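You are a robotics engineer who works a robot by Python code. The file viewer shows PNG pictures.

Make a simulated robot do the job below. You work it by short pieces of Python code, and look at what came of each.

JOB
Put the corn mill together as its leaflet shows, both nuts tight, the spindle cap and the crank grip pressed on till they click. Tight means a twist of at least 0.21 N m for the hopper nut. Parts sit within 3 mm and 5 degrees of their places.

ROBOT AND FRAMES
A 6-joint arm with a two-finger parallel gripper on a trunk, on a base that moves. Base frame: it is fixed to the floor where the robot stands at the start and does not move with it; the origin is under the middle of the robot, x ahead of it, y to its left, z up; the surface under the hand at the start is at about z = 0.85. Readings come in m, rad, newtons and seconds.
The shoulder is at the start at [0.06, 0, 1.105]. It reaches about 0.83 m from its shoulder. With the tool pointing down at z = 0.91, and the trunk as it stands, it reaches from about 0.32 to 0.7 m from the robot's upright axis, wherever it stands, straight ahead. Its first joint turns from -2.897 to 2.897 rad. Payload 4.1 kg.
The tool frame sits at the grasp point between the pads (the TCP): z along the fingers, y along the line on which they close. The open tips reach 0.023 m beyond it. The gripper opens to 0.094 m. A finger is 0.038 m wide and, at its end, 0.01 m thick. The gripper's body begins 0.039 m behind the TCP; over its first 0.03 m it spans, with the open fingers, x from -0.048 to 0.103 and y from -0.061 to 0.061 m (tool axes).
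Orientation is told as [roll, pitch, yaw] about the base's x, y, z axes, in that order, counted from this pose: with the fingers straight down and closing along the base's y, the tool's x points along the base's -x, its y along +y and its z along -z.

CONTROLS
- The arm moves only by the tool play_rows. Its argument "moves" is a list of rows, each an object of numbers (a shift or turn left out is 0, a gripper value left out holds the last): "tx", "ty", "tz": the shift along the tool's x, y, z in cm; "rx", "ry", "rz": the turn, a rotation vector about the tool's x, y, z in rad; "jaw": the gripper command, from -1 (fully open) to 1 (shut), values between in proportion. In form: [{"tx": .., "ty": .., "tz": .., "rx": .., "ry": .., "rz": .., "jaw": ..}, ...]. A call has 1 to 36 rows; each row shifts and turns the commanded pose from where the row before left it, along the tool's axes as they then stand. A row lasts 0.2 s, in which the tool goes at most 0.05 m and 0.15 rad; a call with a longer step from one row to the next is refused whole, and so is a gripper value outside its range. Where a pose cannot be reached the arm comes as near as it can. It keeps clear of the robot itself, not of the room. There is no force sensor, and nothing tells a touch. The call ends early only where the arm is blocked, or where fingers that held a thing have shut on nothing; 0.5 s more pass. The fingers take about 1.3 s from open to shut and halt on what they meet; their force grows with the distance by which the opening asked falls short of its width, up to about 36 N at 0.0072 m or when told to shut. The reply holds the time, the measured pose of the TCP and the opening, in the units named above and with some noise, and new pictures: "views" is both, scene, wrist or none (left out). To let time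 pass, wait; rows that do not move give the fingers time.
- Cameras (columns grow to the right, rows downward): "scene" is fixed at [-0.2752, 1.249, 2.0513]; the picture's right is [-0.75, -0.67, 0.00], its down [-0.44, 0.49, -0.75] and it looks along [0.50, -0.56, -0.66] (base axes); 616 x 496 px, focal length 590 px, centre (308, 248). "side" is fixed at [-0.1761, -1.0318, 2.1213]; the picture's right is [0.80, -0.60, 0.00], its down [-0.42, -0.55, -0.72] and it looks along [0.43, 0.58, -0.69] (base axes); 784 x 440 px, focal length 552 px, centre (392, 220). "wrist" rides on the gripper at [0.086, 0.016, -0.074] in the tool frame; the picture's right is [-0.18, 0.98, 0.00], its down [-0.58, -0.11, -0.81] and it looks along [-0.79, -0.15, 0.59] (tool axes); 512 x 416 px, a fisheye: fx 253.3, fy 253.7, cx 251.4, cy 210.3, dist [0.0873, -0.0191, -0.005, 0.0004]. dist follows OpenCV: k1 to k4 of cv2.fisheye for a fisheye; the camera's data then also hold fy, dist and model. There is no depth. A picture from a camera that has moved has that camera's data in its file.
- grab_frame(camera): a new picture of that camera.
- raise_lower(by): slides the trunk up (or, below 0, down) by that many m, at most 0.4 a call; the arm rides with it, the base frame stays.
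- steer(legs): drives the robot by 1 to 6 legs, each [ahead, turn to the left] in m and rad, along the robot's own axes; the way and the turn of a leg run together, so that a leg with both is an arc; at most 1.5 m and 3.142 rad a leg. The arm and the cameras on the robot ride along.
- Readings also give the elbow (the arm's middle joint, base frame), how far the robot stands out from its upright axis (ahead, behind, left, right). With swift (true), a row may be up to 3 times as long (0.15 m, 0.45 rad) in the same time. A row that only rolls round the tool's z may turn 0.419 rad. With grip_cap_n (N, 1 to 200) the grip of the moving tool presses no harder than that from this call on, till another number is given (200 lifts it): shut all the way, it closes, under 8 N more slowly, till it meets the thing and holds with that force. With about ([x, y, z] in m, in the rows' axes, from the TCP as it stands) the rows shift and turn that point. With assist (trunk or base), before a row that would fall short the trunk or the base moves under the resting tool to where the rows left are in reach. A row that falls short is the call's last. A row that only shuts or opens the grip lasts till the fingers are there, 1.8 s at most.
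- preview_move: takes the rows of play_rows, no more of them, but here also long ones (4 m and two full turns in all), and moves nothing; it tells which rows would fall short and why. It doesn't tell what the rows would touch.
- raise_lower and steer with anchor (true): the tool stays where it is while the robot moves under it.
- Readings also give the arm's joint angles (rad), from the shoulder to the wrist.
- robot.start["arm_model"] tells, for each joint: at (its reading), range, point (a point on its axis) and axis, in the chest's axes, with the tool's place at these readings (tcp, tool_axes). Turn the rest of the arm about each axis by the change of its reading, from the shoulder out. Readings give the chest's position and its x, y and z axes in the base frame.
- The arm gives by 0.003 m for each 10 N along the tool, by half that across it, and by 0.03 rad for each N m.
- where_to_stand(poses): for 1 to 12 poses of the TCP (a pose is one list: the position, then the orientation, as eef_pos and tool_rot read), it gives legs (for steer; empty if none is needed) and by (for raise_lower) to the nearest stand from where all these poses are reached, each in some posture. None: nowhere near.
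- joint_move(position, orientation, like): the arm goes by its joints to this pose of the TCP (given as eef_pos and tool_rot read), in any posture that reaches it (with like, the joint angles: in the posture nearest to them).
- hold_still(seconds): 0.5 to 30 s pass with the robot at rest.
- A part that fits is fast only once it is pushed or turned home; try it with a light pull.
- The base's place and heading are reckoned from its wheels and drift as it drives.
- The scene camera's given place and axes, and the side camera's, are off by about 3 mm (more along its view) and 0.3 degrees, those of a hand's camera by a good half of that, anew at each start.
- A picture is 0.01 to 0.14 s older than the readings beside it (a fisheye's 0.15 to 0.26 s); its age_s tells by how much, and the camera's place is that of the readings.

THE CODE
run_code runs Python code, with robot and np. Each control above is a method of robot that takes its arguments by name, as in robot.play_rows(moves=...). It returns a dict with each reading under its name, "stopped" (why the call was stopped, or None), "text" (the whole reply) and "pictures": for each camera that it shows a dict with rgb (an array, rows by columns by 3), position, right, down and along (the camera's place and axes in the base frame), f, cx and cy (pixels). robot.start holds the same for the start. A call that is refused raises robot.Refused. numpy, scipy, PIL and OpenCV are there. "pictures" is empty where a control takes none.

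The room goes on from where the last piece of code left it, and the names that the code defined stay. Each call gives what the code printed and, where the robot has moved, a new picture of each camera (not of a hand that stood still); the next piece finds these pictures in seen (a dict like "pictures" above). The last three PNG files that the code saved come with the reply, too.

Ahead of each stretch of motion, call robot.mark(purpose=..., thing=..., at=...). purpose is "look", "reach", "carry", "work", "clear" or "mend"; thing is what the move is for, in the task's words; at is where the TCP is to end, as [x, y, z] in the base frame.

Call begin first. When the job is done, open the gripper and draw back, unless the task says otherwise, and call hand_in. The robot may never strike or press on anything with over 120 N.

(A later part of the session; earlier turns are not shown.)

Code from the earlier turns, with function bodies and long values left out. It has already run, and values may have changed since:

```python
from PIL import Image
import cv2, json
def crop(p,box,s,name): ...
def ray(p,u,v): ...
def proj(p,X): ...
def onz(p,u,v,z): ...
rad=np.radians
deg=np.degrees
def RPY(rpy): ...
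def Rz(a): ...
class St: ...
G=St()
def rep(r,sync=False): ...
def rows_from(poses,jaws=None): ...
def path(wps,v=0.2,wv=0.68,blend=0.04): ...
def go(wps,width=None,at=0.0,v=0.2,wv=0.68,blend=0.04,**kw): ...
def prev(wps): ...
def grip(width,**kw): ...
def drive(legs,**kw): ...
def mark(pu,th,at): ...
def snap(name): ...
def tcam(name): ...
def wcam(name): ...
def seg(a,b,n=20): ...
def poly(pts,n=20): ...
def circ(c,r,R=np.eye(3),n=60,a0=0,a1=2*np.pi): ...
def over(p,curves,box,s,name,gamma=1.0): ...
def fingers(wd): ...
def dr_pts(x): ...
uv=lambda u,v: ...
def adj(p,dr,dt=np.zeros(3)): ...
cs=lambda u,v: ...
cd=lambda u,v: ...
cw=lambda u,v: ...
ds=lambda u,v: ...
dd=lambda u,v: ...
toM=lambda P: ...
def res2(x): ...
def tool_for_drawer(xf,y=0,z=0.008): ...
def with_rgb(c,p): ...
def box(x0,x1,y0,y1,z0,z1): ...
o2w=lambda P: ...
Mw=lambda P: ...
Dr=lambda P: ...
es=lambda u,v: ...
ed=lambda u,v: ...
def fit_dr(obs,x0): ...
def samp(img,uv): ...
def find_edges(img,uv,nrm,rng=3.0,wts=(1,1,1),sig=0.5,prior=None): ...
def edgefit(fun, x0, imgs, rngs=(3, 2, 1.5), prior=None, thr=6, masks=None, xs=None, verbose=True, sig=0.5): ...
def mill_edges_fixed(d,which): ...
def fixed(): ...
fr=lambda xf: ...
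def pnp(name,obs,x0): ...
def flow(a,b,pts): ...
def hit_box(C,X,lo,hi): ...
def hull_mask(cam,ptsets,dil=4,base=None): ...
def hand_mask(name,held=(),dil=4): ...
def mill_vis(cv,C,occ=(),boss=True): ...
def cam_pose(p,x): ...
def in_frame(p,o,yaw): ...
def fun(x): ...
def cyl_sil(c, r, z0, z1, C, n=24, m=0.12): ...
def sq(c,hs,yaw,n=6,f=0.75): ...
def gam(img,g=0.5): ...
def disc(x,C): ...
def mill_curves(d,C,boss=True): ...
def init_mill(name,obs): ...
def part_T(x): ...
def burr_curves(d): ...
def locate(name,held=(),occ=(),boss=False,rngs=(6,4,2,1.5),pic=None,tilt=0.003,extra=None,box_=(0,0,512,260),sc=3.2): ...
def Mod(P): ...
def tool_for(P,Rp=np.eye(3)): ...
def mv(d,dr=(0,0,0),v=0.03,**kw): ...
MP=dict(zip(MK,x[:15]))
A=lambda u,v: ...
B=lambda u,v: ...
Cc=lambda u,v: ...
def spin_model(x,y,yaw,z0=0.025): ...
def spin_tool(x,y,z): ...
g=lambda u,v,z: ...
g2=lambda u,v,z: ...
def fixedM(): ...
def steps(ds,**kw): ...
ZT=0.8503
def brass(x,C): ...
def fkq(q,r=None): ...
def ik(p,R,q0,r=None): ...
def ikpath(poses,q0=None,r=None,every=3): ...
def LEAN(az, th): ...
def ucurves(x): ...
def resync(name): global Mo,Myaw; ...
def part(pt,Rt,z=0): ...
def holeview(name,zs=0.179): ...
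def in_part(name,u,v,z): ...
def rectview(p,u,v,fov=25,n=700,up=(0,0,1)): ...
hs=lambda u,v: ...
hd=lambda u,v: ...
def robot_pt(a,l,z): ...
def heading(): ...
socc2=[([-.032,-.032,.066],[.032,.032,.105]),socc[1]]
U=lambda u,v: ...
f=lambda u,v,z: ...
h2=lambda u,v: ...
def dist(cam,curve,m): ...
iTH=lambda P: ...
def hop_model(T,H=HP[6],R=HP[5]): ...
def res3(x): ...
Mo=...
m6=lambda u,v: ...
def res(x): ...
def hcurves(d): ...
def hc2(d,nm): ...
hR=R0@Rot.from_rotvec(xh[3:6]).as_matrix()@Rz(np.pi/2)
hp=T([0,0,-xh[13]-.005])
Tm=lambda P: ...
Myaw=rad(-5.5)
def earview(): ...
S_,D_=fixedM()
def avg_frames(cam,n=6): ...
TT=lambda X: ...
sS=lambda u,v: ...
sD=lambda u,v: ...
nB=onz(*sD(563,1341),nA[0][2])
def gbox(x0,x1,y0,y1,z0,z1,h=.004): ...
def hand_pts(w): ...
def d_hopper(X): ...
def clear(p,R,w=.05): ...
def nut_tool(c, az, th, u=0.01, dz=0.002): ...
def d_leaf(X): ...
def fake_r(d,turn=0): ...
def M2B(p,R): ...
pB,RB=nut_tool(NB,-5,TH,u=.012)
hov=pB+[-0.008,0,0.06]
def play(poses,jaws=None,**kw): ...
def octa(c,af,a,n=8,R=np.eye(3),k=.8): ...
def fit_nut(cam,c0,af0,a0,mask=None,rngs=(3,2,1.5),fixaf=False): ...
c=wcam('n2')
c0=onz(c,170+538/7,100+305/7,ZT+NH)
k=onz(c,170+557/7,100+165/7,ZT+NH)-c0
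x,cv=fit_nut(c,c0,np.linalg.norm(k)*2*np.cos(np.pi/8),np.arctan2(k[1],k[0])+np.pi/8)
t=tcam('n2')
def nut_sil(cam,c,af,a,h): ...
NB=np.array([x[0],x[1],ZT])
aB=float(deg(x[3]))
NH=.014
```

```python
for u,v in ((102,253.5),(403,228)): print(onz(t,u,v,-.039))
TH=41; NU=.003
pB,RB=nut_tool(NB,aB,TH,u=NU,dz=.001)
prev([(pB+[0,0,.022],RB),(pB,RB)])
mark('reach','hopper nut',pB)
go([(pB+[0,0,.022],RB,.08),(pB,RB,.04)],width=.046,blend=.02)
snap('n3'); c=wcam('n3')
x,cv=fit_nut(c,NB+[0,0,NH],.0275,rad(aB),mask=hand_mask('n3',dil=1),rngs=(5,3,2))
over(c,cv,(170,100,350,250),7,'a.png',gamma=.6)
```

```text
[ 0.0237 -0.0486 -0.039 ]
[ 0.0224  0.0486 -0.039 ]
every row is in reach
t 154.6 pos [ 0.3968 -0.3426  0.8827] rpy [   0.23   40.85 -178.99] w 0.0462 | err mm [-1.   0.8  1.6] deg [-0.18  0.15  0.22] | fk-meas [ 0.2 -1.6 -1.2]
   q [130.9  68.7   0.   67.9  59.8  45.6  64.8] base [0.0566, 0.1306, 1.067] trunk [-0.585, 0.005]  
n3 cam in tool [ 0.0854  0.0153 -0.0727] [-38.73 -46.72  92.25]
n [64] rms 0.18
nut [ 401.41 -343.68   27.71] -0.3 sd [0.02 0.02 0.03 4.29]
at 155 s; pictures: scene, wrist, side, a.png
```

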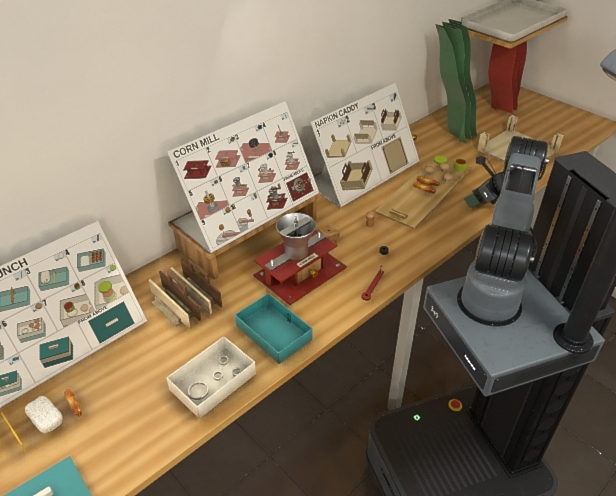

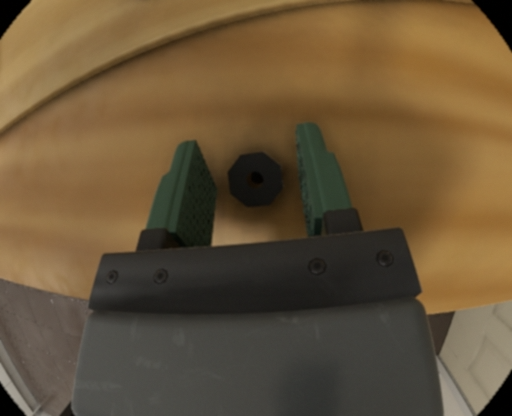

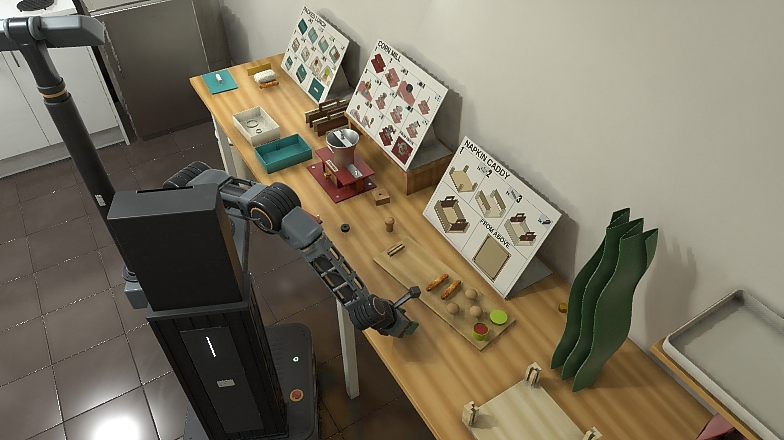

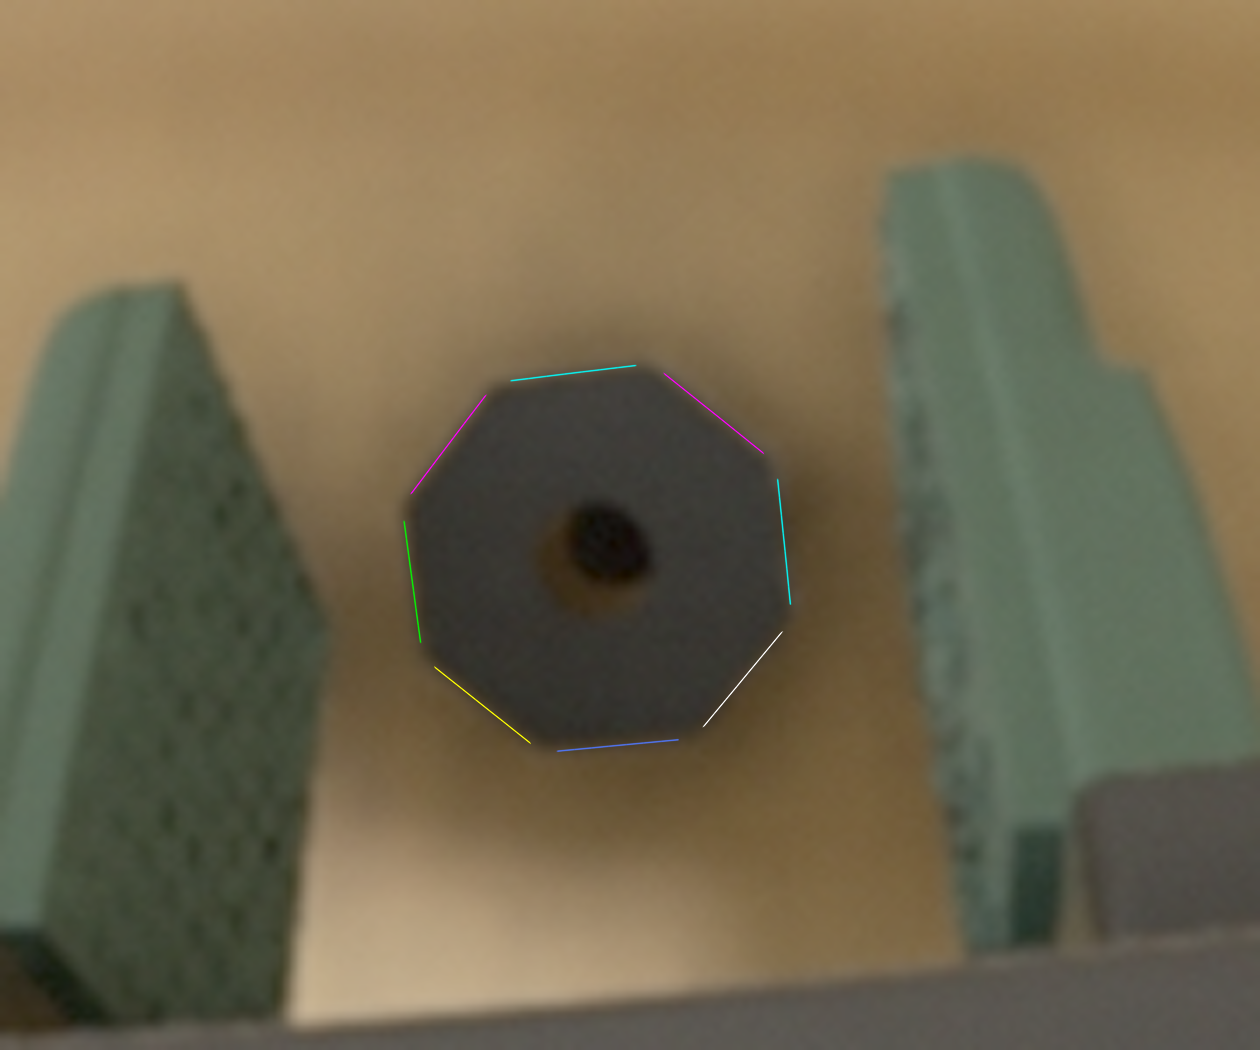

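```python
grip(0.0)
snap('n4'); c=wcam('n4')
x,cv=fit_nut(c,NB+[0,0,NH],.0275,rad(aB),mask=hand_mask('n4',dil=1),rngs=(3,2))
over(c,cv,(170,100,350,250),7,'a.png',gamma=.6)
def hand_pts(w):
    P={'f':np.vstack([gbox(-.019,.019,s*w/2,s*(w/2+.0135),-.039,.023) for s in (1,-1)]),'body':gbox(-.023,.023,-.0505,.0505,-.088,-.039),'blk':gbox(-.048,-.02,-.016,.016,-.088,-.043),
       'cam':np.vstack([gbox(.073,.113,-.002,.036,-.1,-.062),gbox(.02,.09,-.005,.025,-.11,-.074)]),'cyl':np.vstack([circ([0,0,z],.034) for z in np.linspace(-.088,-.14,12)]+[circ([0,0,z],.05) for z in np.linspace(-.14,-.21,12)])}
    return P
for psi in (45,50,55,60,67.5):
    print(psi,[clear(*nut_tool([0,-.0927,z],90+psi,TH,u=NU,dz=.001),w=.03)['body'][0] for z in (.073,.08,.09,.1,.11,.13)])
```

```text
t 155.6 pos [ 0.3968 -0.3428  0.8828] rpy [   0.23   40.85 -178.99] w 0.0285 | err mm [-1.   0.6  1.7] deg [-0.18  0.15  0.22] | fk-meas [ 0.3 -2.  -0.7]
   q [130.9  68.7   0.   67.8  59.8  45.6  64.8] base [0.0566, 0.1306, 1.067] trunk [-0.585, 0.005]  
n4 cam in tool [ 0.0854  0.0154 -0.0727] [-38.73 -46.7   92.25]
n [42] rms 0.18
nut [ 400.85 -343.04   28.14] -0.02 sd [0.02 0.03 0.03 5.49]
45 [28, 25, 22, 22, 27, 41]
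50 [23, 21, 17, 18, 23, 38]
55 [19, 17, 13, 14, 20, 35]
60 [15, 12, 9, 10, 17, 32]
67.5 [9, 6, 3, 5, 12, 26]
at 156 s; pictures: scene, wrist, side, a.png
```

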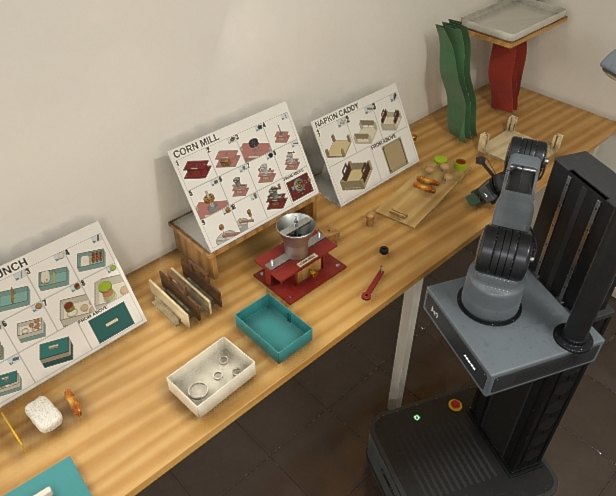

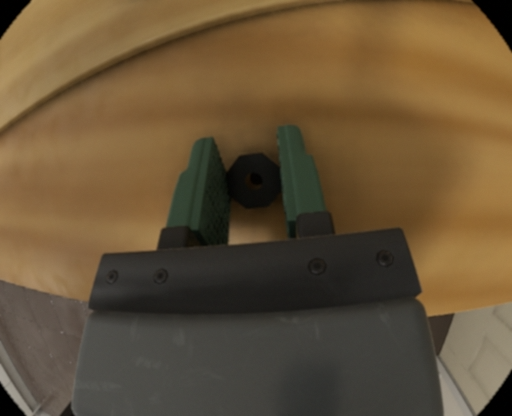

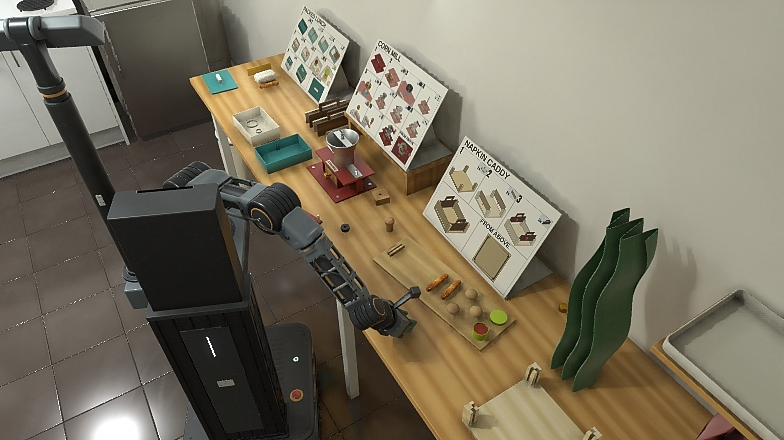

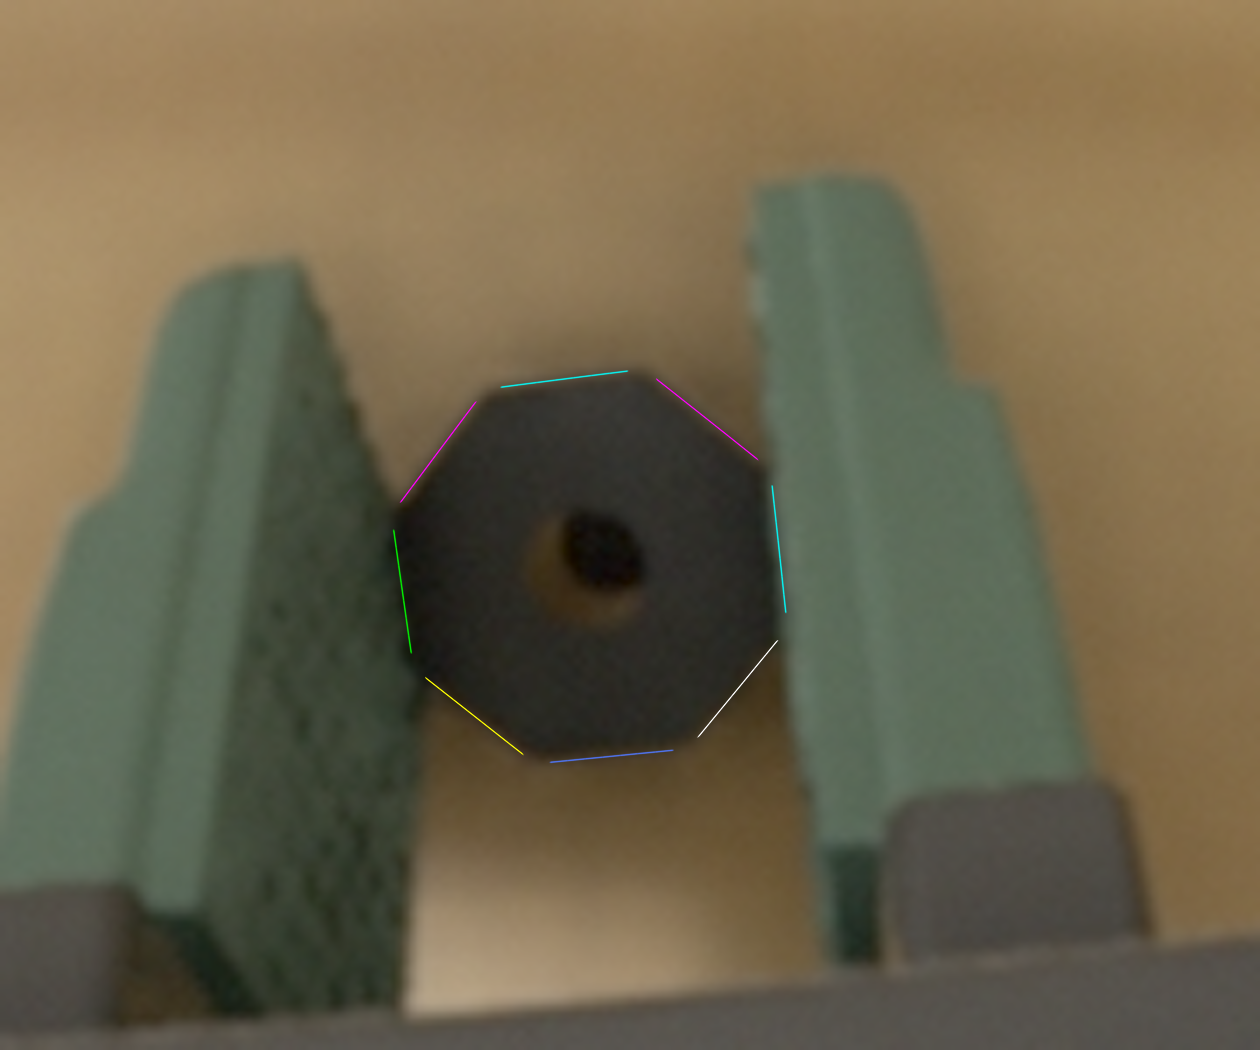

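```python
G.V['n4']['rgb']=np.mean([robot.grab_frame(camera='wrist')['pictures']['wrist']['rgb'].astype(float) for _ in range(8)],0)
def zoom(img,bx,s,lo=0,hi=70):
    a=cv2.resize(np.float32(img[bx[1]:bx[3],bx[0]:bx[2]]),None,fx=s,fy=s,interpolation=cv2.INTER_CUBIC); return np.uint8(np.clip((a-lo)/(hi-lo),0,1)*255)
bx=(215,140,295,220)
Image.fromarray(np.hstack([zoom(G.V[k]['rgb'],bx,10) for k in ('n3','n4')])).save('a.png')
print(G.r['text'])
```

```text
time_s: 155.6
eef_pos: [0.3968, -0.3428, 0.8828]
tool_rot: [0.004, 0.713, -3.124]
grip_width: 0.0285
joint angles: [2.285, 1.199, 0.0, 1.183, 1.044, 0.796, 1.131]
elbow: [0.1915, -0.1053, 1.2351]
joints allow a turn about the tool's z of: [1.745, -4.014]
trunk travel left (down, up): [-0.585, 0.005]
robot x, y, heading: [0.0566, 0.1306, 1.067]
stands out: [0.26, 0.356, 0.276, 0.568]
chest position: [0.0573, 0.1288, 1.1554]
chest axes: [[0.4817, 0.8763, 0.0001], [-0.8763, 0.4817, 0.0001], [0.0, -0.0001, 1.0]]
at 156 s; pictures: a.png
```

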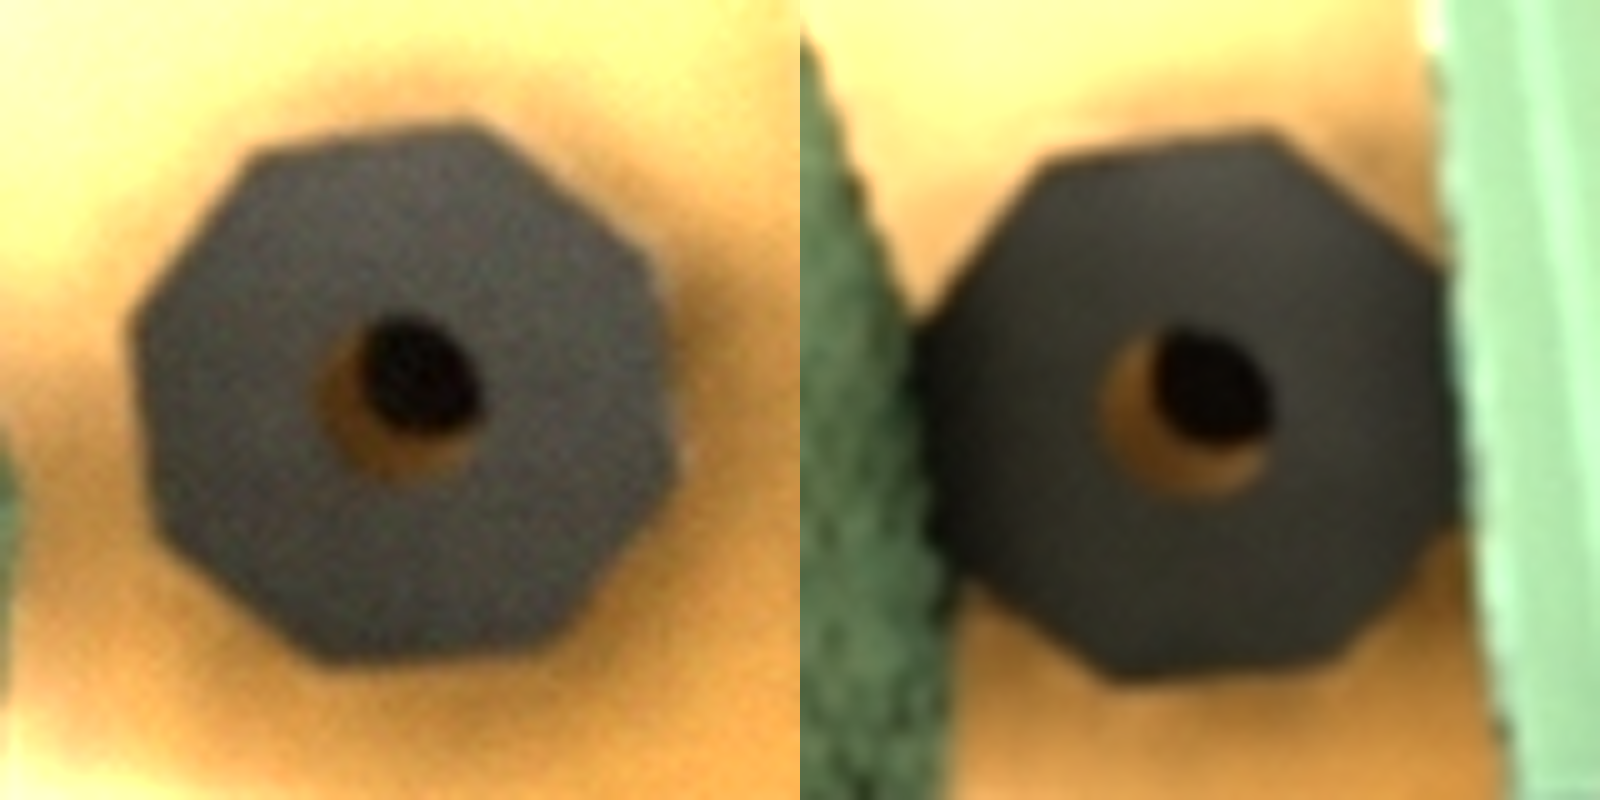

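```python
def hole_fit(cam,top,h=.014,r=.0043,free_h=False):
    img=np.clip(cam['rgb'].astype(float)*4,0,255)
    v=(top-cam['position'])[:2]; a=np.arctan2(v[1],v[0])
    f=lambda x:[circ([x[0],x[1],top[2]],x[4],a0=a+np.pi-1.0,a1=a+np.pi+1.0,n=16),circ([x[0],x[1],top[2]],x[4],a0=a-1.2,a1=a+1.2,n=16),circ([x[2],x[3],top[2]-h],x[4],a0=a-1.1,a1=a+1.1,n=20)]
    x=edgefit(lambda x:[[proj(cam,X) for X in f(x)]],[top[0],top[1],top[0],top[1],r],[img],rngs=(2,1.5,1.2),thr=1.5)
    print('top',((x[:2]-top[:2])*1e3).round(2),'bottom',((x[2:4]-top[:2])*1e3).round(2),'r',x[4]); return x,f(x)
for k,fn in (('n3','a.png'),('n4','b.png')):
    c=wcam(k); x,cv=fit_nut(c,NB+[0,0,NH],.0277,rad(aB),mask=hand_mask(k,dil=1),rngs=(3,2),fixaf=True); y,cv2_=hole_fit(c,x[:3]); over(c,cv+cv2_,(220,145,290,215),14,fn,gamma=.4)
```

```text
n [64] rms 0.18
nut [ 401.42 -343.68  864.35] -0.28 sd [0.02 0.03 0.12 4.34]
n [52] rms 0.14
top [0.1  0.11] bottom [ 0.51 -0.42] r 0.004229932932263079
n [41] rms 0.19
nut [ 401.07 -343.26  866.37] 0.02 sd [0.02 0.04 0.16 5.83]
n [52] rms 0.16
top [0.07 0.1 ] bottom [ 0.58 -0.61] r 0.004275604213027456
at 156 s; pictures: a.png, b.png
```

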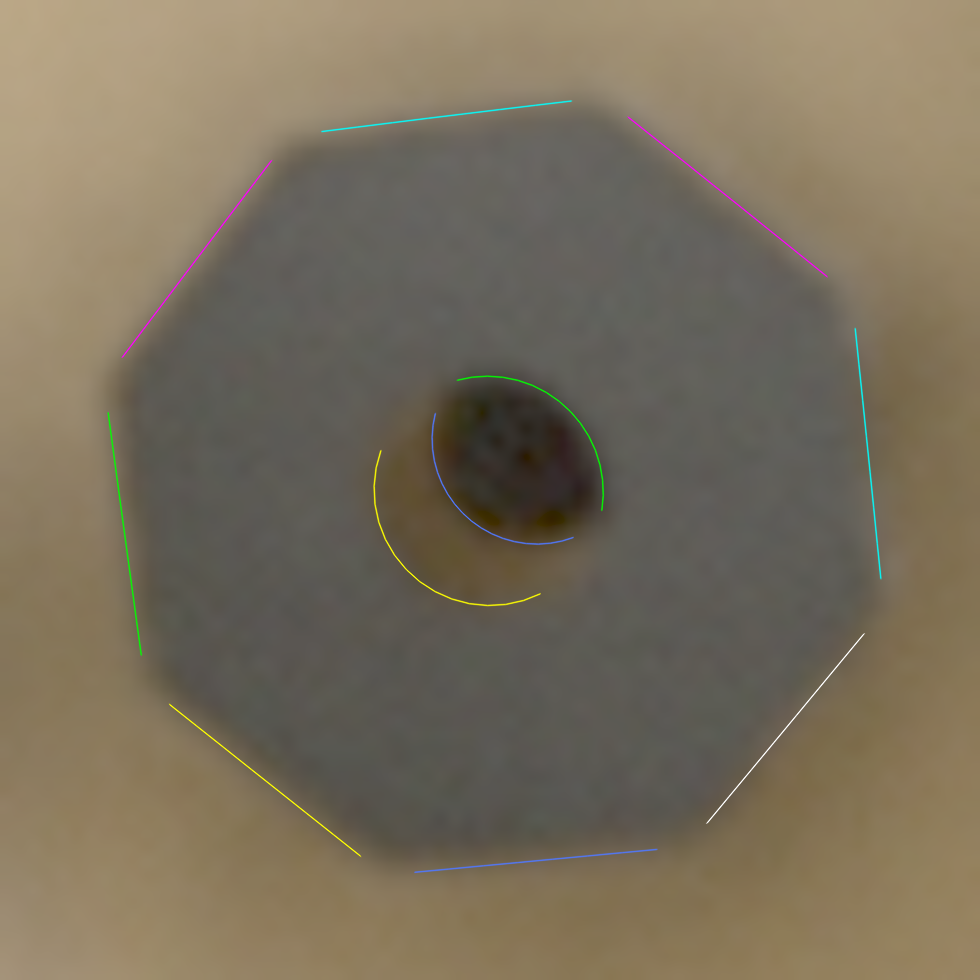

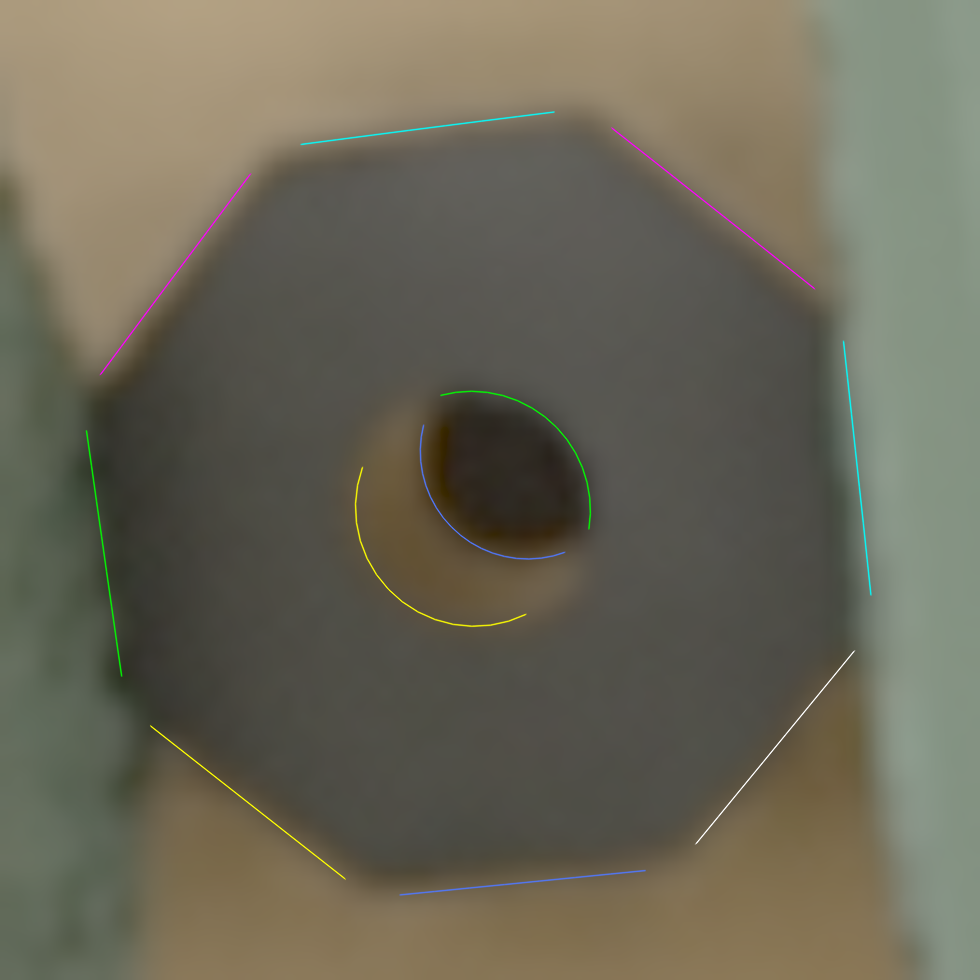

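```python
NH=.016; AF=.02727
def held_nut(name,top0,a0):
    global hp,hR,nheld
    c=wcam(name); x,cv=fit_nut(c,top0,AF,a0,mask=hand_mask(name,dil=1),rngs=(4,3,2),fixaf=True)
    V=G.V[name]; Rr=RPY(V['r']['tool_rot']); hp=Rr.T@(x[:3]-[0,0,NH]-V['cmd'][0]); hR=Rr.T@Rz(x[3]); print('hp',(hp*1e3).round(2))
    nheld=[hp+np.vstack([circ([0,0,0],.015),circ([0,0,NH],.015)])@hR.T]; return x,cv
x,cv=held_nut('n4',NB+[0,0,NH],rad(aB))
def after(legs):
    x_,y_,h=G.r['robot x, y, heading']
    for d,t in legs:
        if abs(t)<1e-6: x_+=d*np.cos(h); y_+=d*np.sin(h)
        else: x_+=d/t*(np.sin(h+t)-np.sin(h)); y_+=d/t*(np.cos(h)-np.cos(h+t))
        h+=t
    return np.array([x_,y_,0]),h
def before(legs,p,R):
    b1,h1=after(legs); x_,y_,h=G.r['robot x, y, heading']; Q=Rz(h-h1); return np.array([x_,y_,0])+Q@(p-b1),Q@R
legs=[[0.19,0.22]]; print(after(legs))
def nut_at(P,az): return M2B(*tool_for(P,Rz(rad(az))))
p1,R1=before(legs,*nut_at([-.005,-.135,.135],145)); print(p1)
mark('carry','hopper nut',nut_at([0,-.0927,.078],145)[0])
wps=[(G.p+[0.005,0.01,.06],None,.12),(p1,R1)]
prev(wps); ikpath(path(wps))
```

```text
n [42] rms 0.2
nut [ 401.28 -343.51  868.38] -0.07 sd [0.03 0.04 0.17 6.18]
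hp [-16.18   0.07  24.01]
(array([0.1294, 0.3057, 0.    ]), 1.287)
[ 0.5016 -0.1166  1.0132]
every row is in reach
0 [ 0.398 -0.342  0.887] [131.  68.   0.  69.  60.  45.  65.] 0.0
3 [ 0.406 -0.327  0.941] [130.  60.   0.  74.  57.  49.  67.] 0.0
6 [ 0.423 -0.288  0.956] [127.  61.   0.  69.  47.  63.  60.] 0.0
9 [ 0.442 -0.248  0.969] [123.  63.   0.  62.  39.  77.  51.] 0.0
12 [ 0.46  -0.209  0.983] [117.  65.   0.  56.  30.  89.  42.] 0.0
15 [ 0.478 -0.169  0.996] [110.  66.   0.  51.  22.  98.  30.] 0.0
18 [ 0.496 -0.13   1.009] [103.  66.   0.  48.  13. 105.  17.] 0.0
20 [ 0.502 -0.117  1.013] [100.  66.   0.  48.   9. 106.  13.] 0.0
at 156 s; pictures: scene, wrist, side
```

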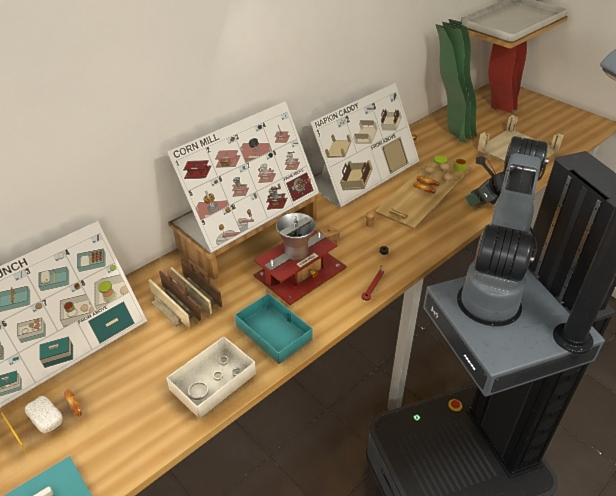

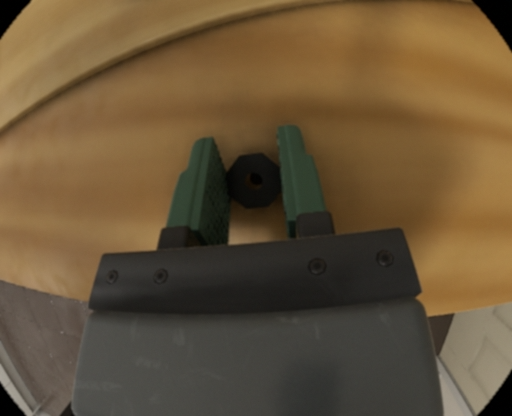

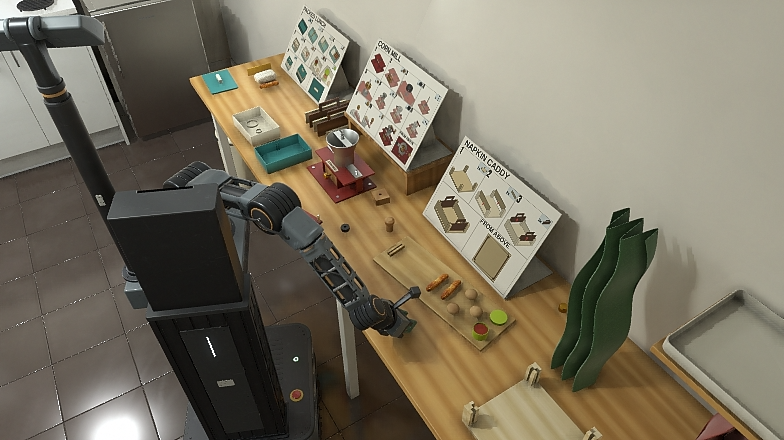

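```python
go(wps); drive(legs)
snap('n5'); c=in_frame(wcam('n5'),Mo,Myaw)
over(c,mill_curves(MP,c['position'],False)[:11]+[circ([0,-.0927,.091],.004),circ([0,0,.168],.056)],(0,0,512,260),3.2,'a.png')
```

```text
t 160.3 pos [ 0.5006 -0.1166  1.0137] rpy [  0.17  41.2  -51.68] w 0.0285 | err mm [-1.  -0.   0.5] deg [0.24 0.25 0.39] | fk-meas [-0.1 -0.5  1.1]
   q [100.   66.    0.   47.5   9.1 106.7  12.5] base [0.0566, 0.1306, 1.067] trunk [-0.585, 0.005]  
t 162.1 pos [0.6146 0.1623 1.0141] rpy [  0.23  41.14 -39.13] w 0.0285 | err mm [0. 0. 0.] deg [0. 0. 0.] | fk-meas [ 0.9 -0.3 -1. ]
   q [ 99.9  66.2   0.   47.4   9.1 106.6  12.5] base [0.132, 0.3047, 1.295] trunk [-0.585, 0.005]  
n5 cam in tool [ 0.0861  0.0165 -0.0739] [-38.74 -46.81  92.22]
at 162 s; pictures: scene, wrist, side, a.png
```

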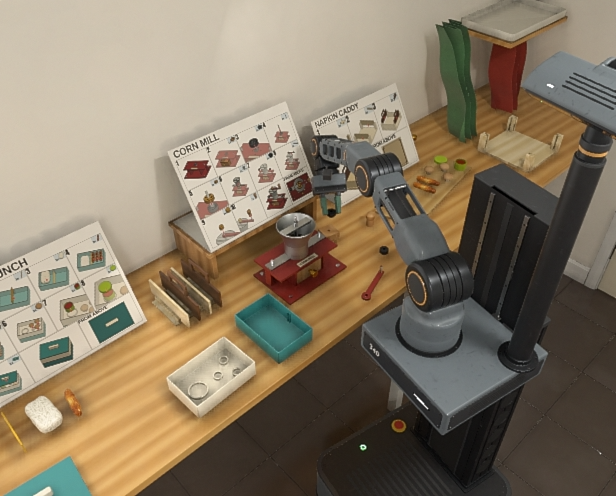

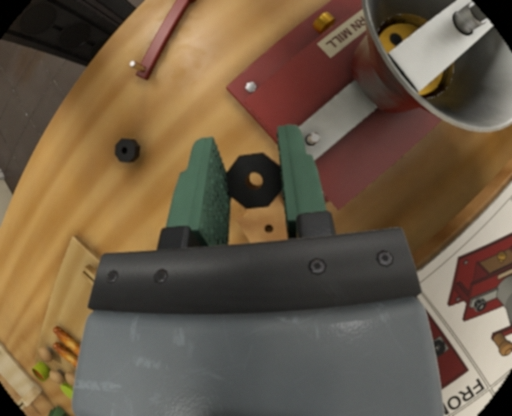

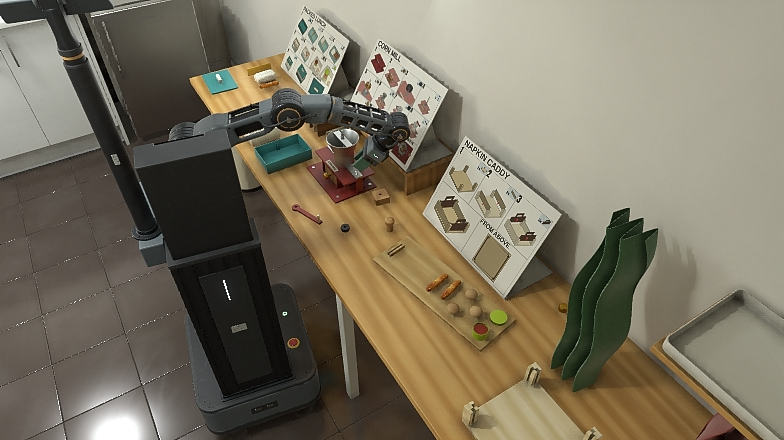

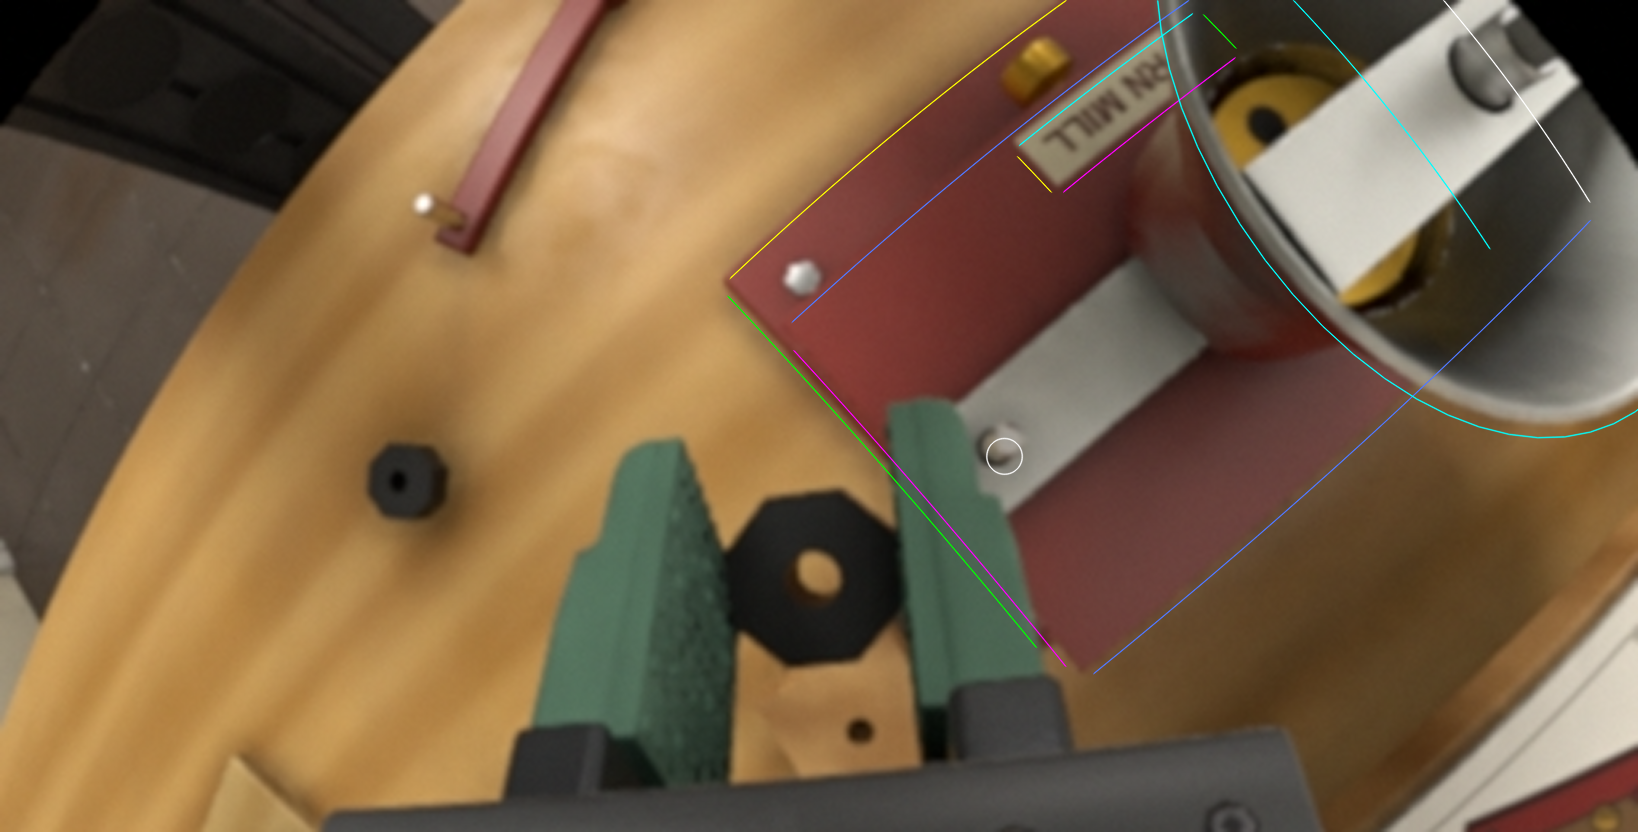

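```python
def avg(name,n=6): G.V[name]['rgb']=np.uint8(np.round(np.mean([robot.grab_frame(camera='wrist')['pictures']['wrist']['rgb'].astype(float) for _ in range(n)],0)))
avg('n5')
HOP=[np.vstack([circ([0,0,.068],.035),circ([0,0,.113],.035)]),np.vstack([circ([0,0,.113],.035),circ([0,0,.167],.056)]),box(-.014,.014,-.107,.107,.068,.073)]
pt,Rt=locate('n5',nheld,occ=socc2,extra=HOP); part(pt,Rt); c=G.V['n5']['mcam']
def fit_rim(c,m=None):
    f=lambda x:[circ([x[0],x[1],x[2]],.056,n=120)]
    x=edgefit(lambda x:[[proj(c,X) for X in f(x)]],[0,0,.166],[c['rgb']],rngs=(3,2),masks=[m],prior=lambda x:x[:2]/.001); print('rim',x*1e3); return f(x)
cv=[circ([0,-.0927,.091],.0035),circ([0,-.0927,.073],.0035),poly([[-.014,-.035,.073],[.014,-.035,.073],[.014,-.107,.073],[-.014,-.107,.073]]),circ([0,0,.166],.056)]
over(c,cv,(285,60,405,180),9,'a.png')
over(c,[],(298,122,330,154),25,'b.png')
```

```text
n [99] rms 0.19
n5 tool in mill [  -2.52 -135.14  164.61] [  0.28  41.45 -33.49] | seen-cmd [2.75 1.53 0.01] [0.21 0.24 0.11] | seen-read [2.75 1.53 0.01] [0.21 0.24 0.11]
part [  -5.56 -132.9   135.9 ] [  0.75  -0.27 145.4 ]
at 162 s; pictures: a.png, b.png
```

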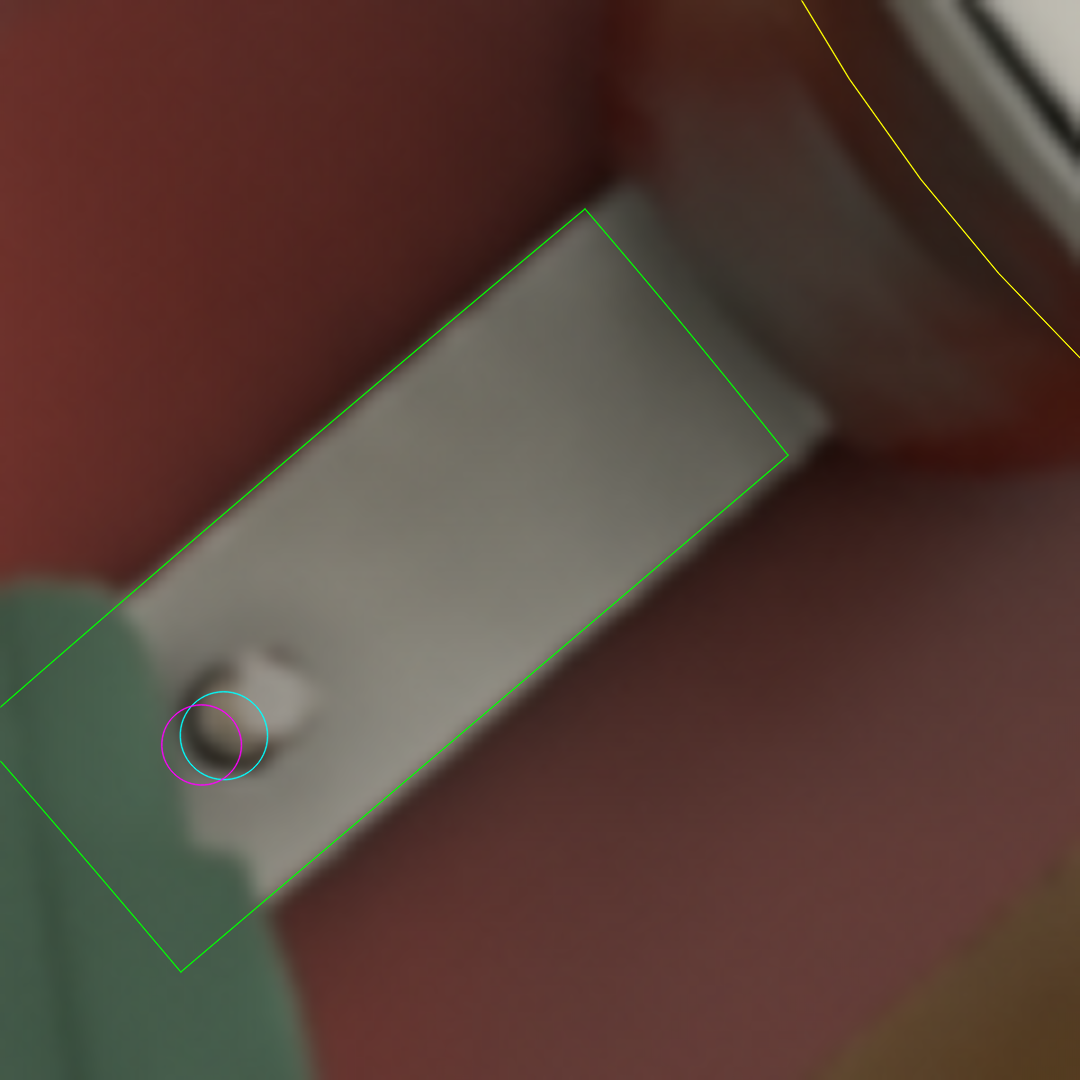

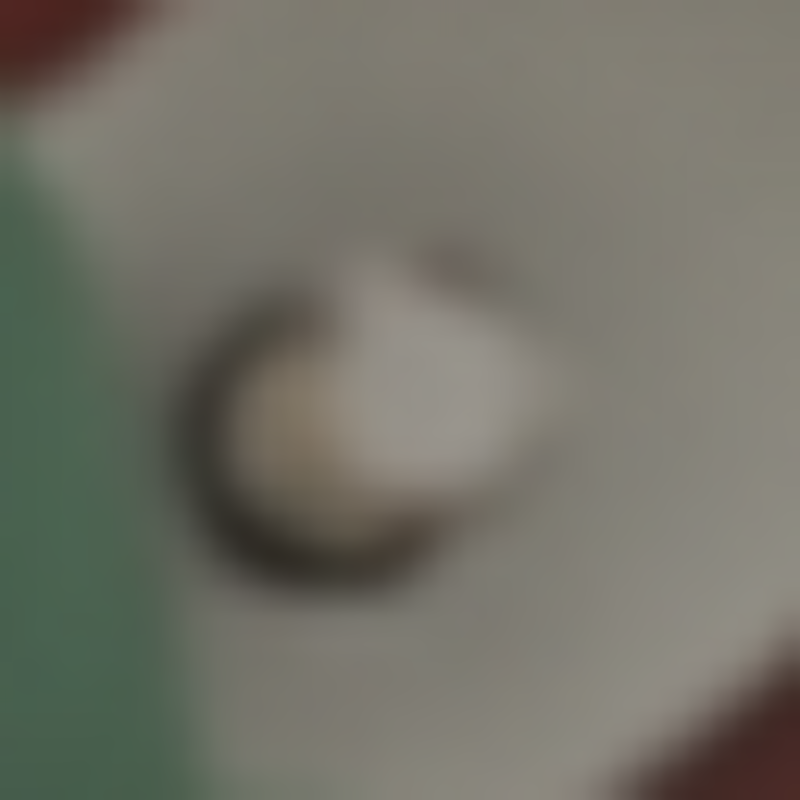

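```python
pt,Rt=locate('n5',nheld,occ=socc2,extra=HOP,pic='a.png',box_=(210,0,512,220),sc=5)
c=G.V['n5']['mcam']; print(c['position'])
print(onz(c,298+435/25,122+385/25,.091),onz(c,298+325/25,122+440/25,.073))
o,d=ray(c,298+435/25,122+385/25); b=onz(c,298+325/25,122+440/25,.073); print(o+d*(b[1]-o[1])/d[1])
S_,D_=fixedM(); S_['rgb']=avg_frames('scene'); D_['rgb']=avg_frames('side')
cv=[circ([0,s_*.0927,z],.004) for s_ in (1,-1) for z in (.073,.091)]+[poly([[-.014,.107,.073],[.014,.107,.073],[.014,-.107,.073],[-.014,-.107,.073]]),poly([[-.06,.112,.0675],[.06,.112,.0675],[.06,-.112,.0675],[-.06,-.112,.0675]])]
over(S_,cv,(250,205,345,290),12,'b.png'); over(D_,cv,(310,125,380,190),16,'c.png')
```

```text
n [99] rms 0.19
n5 tool in mill [  -2.52 -135.14  164.61] [  0.28  41.45 -33.49] | seen-cmd [2.75 1.53 0.01] [0.21 0.24 0.11] | seen-read [2.75 1.53 0.01] [0.21 0.24 0.11]
[-0.0067 -0.1136  0.2771]
[ 0.0002 -0.0876  0.091 ] [-0.0001 -0.0889  0.073 ]
[-0.0001 -0.0889  0.1001]
at 162 s; pictures: a.png, b.png, c.png
```

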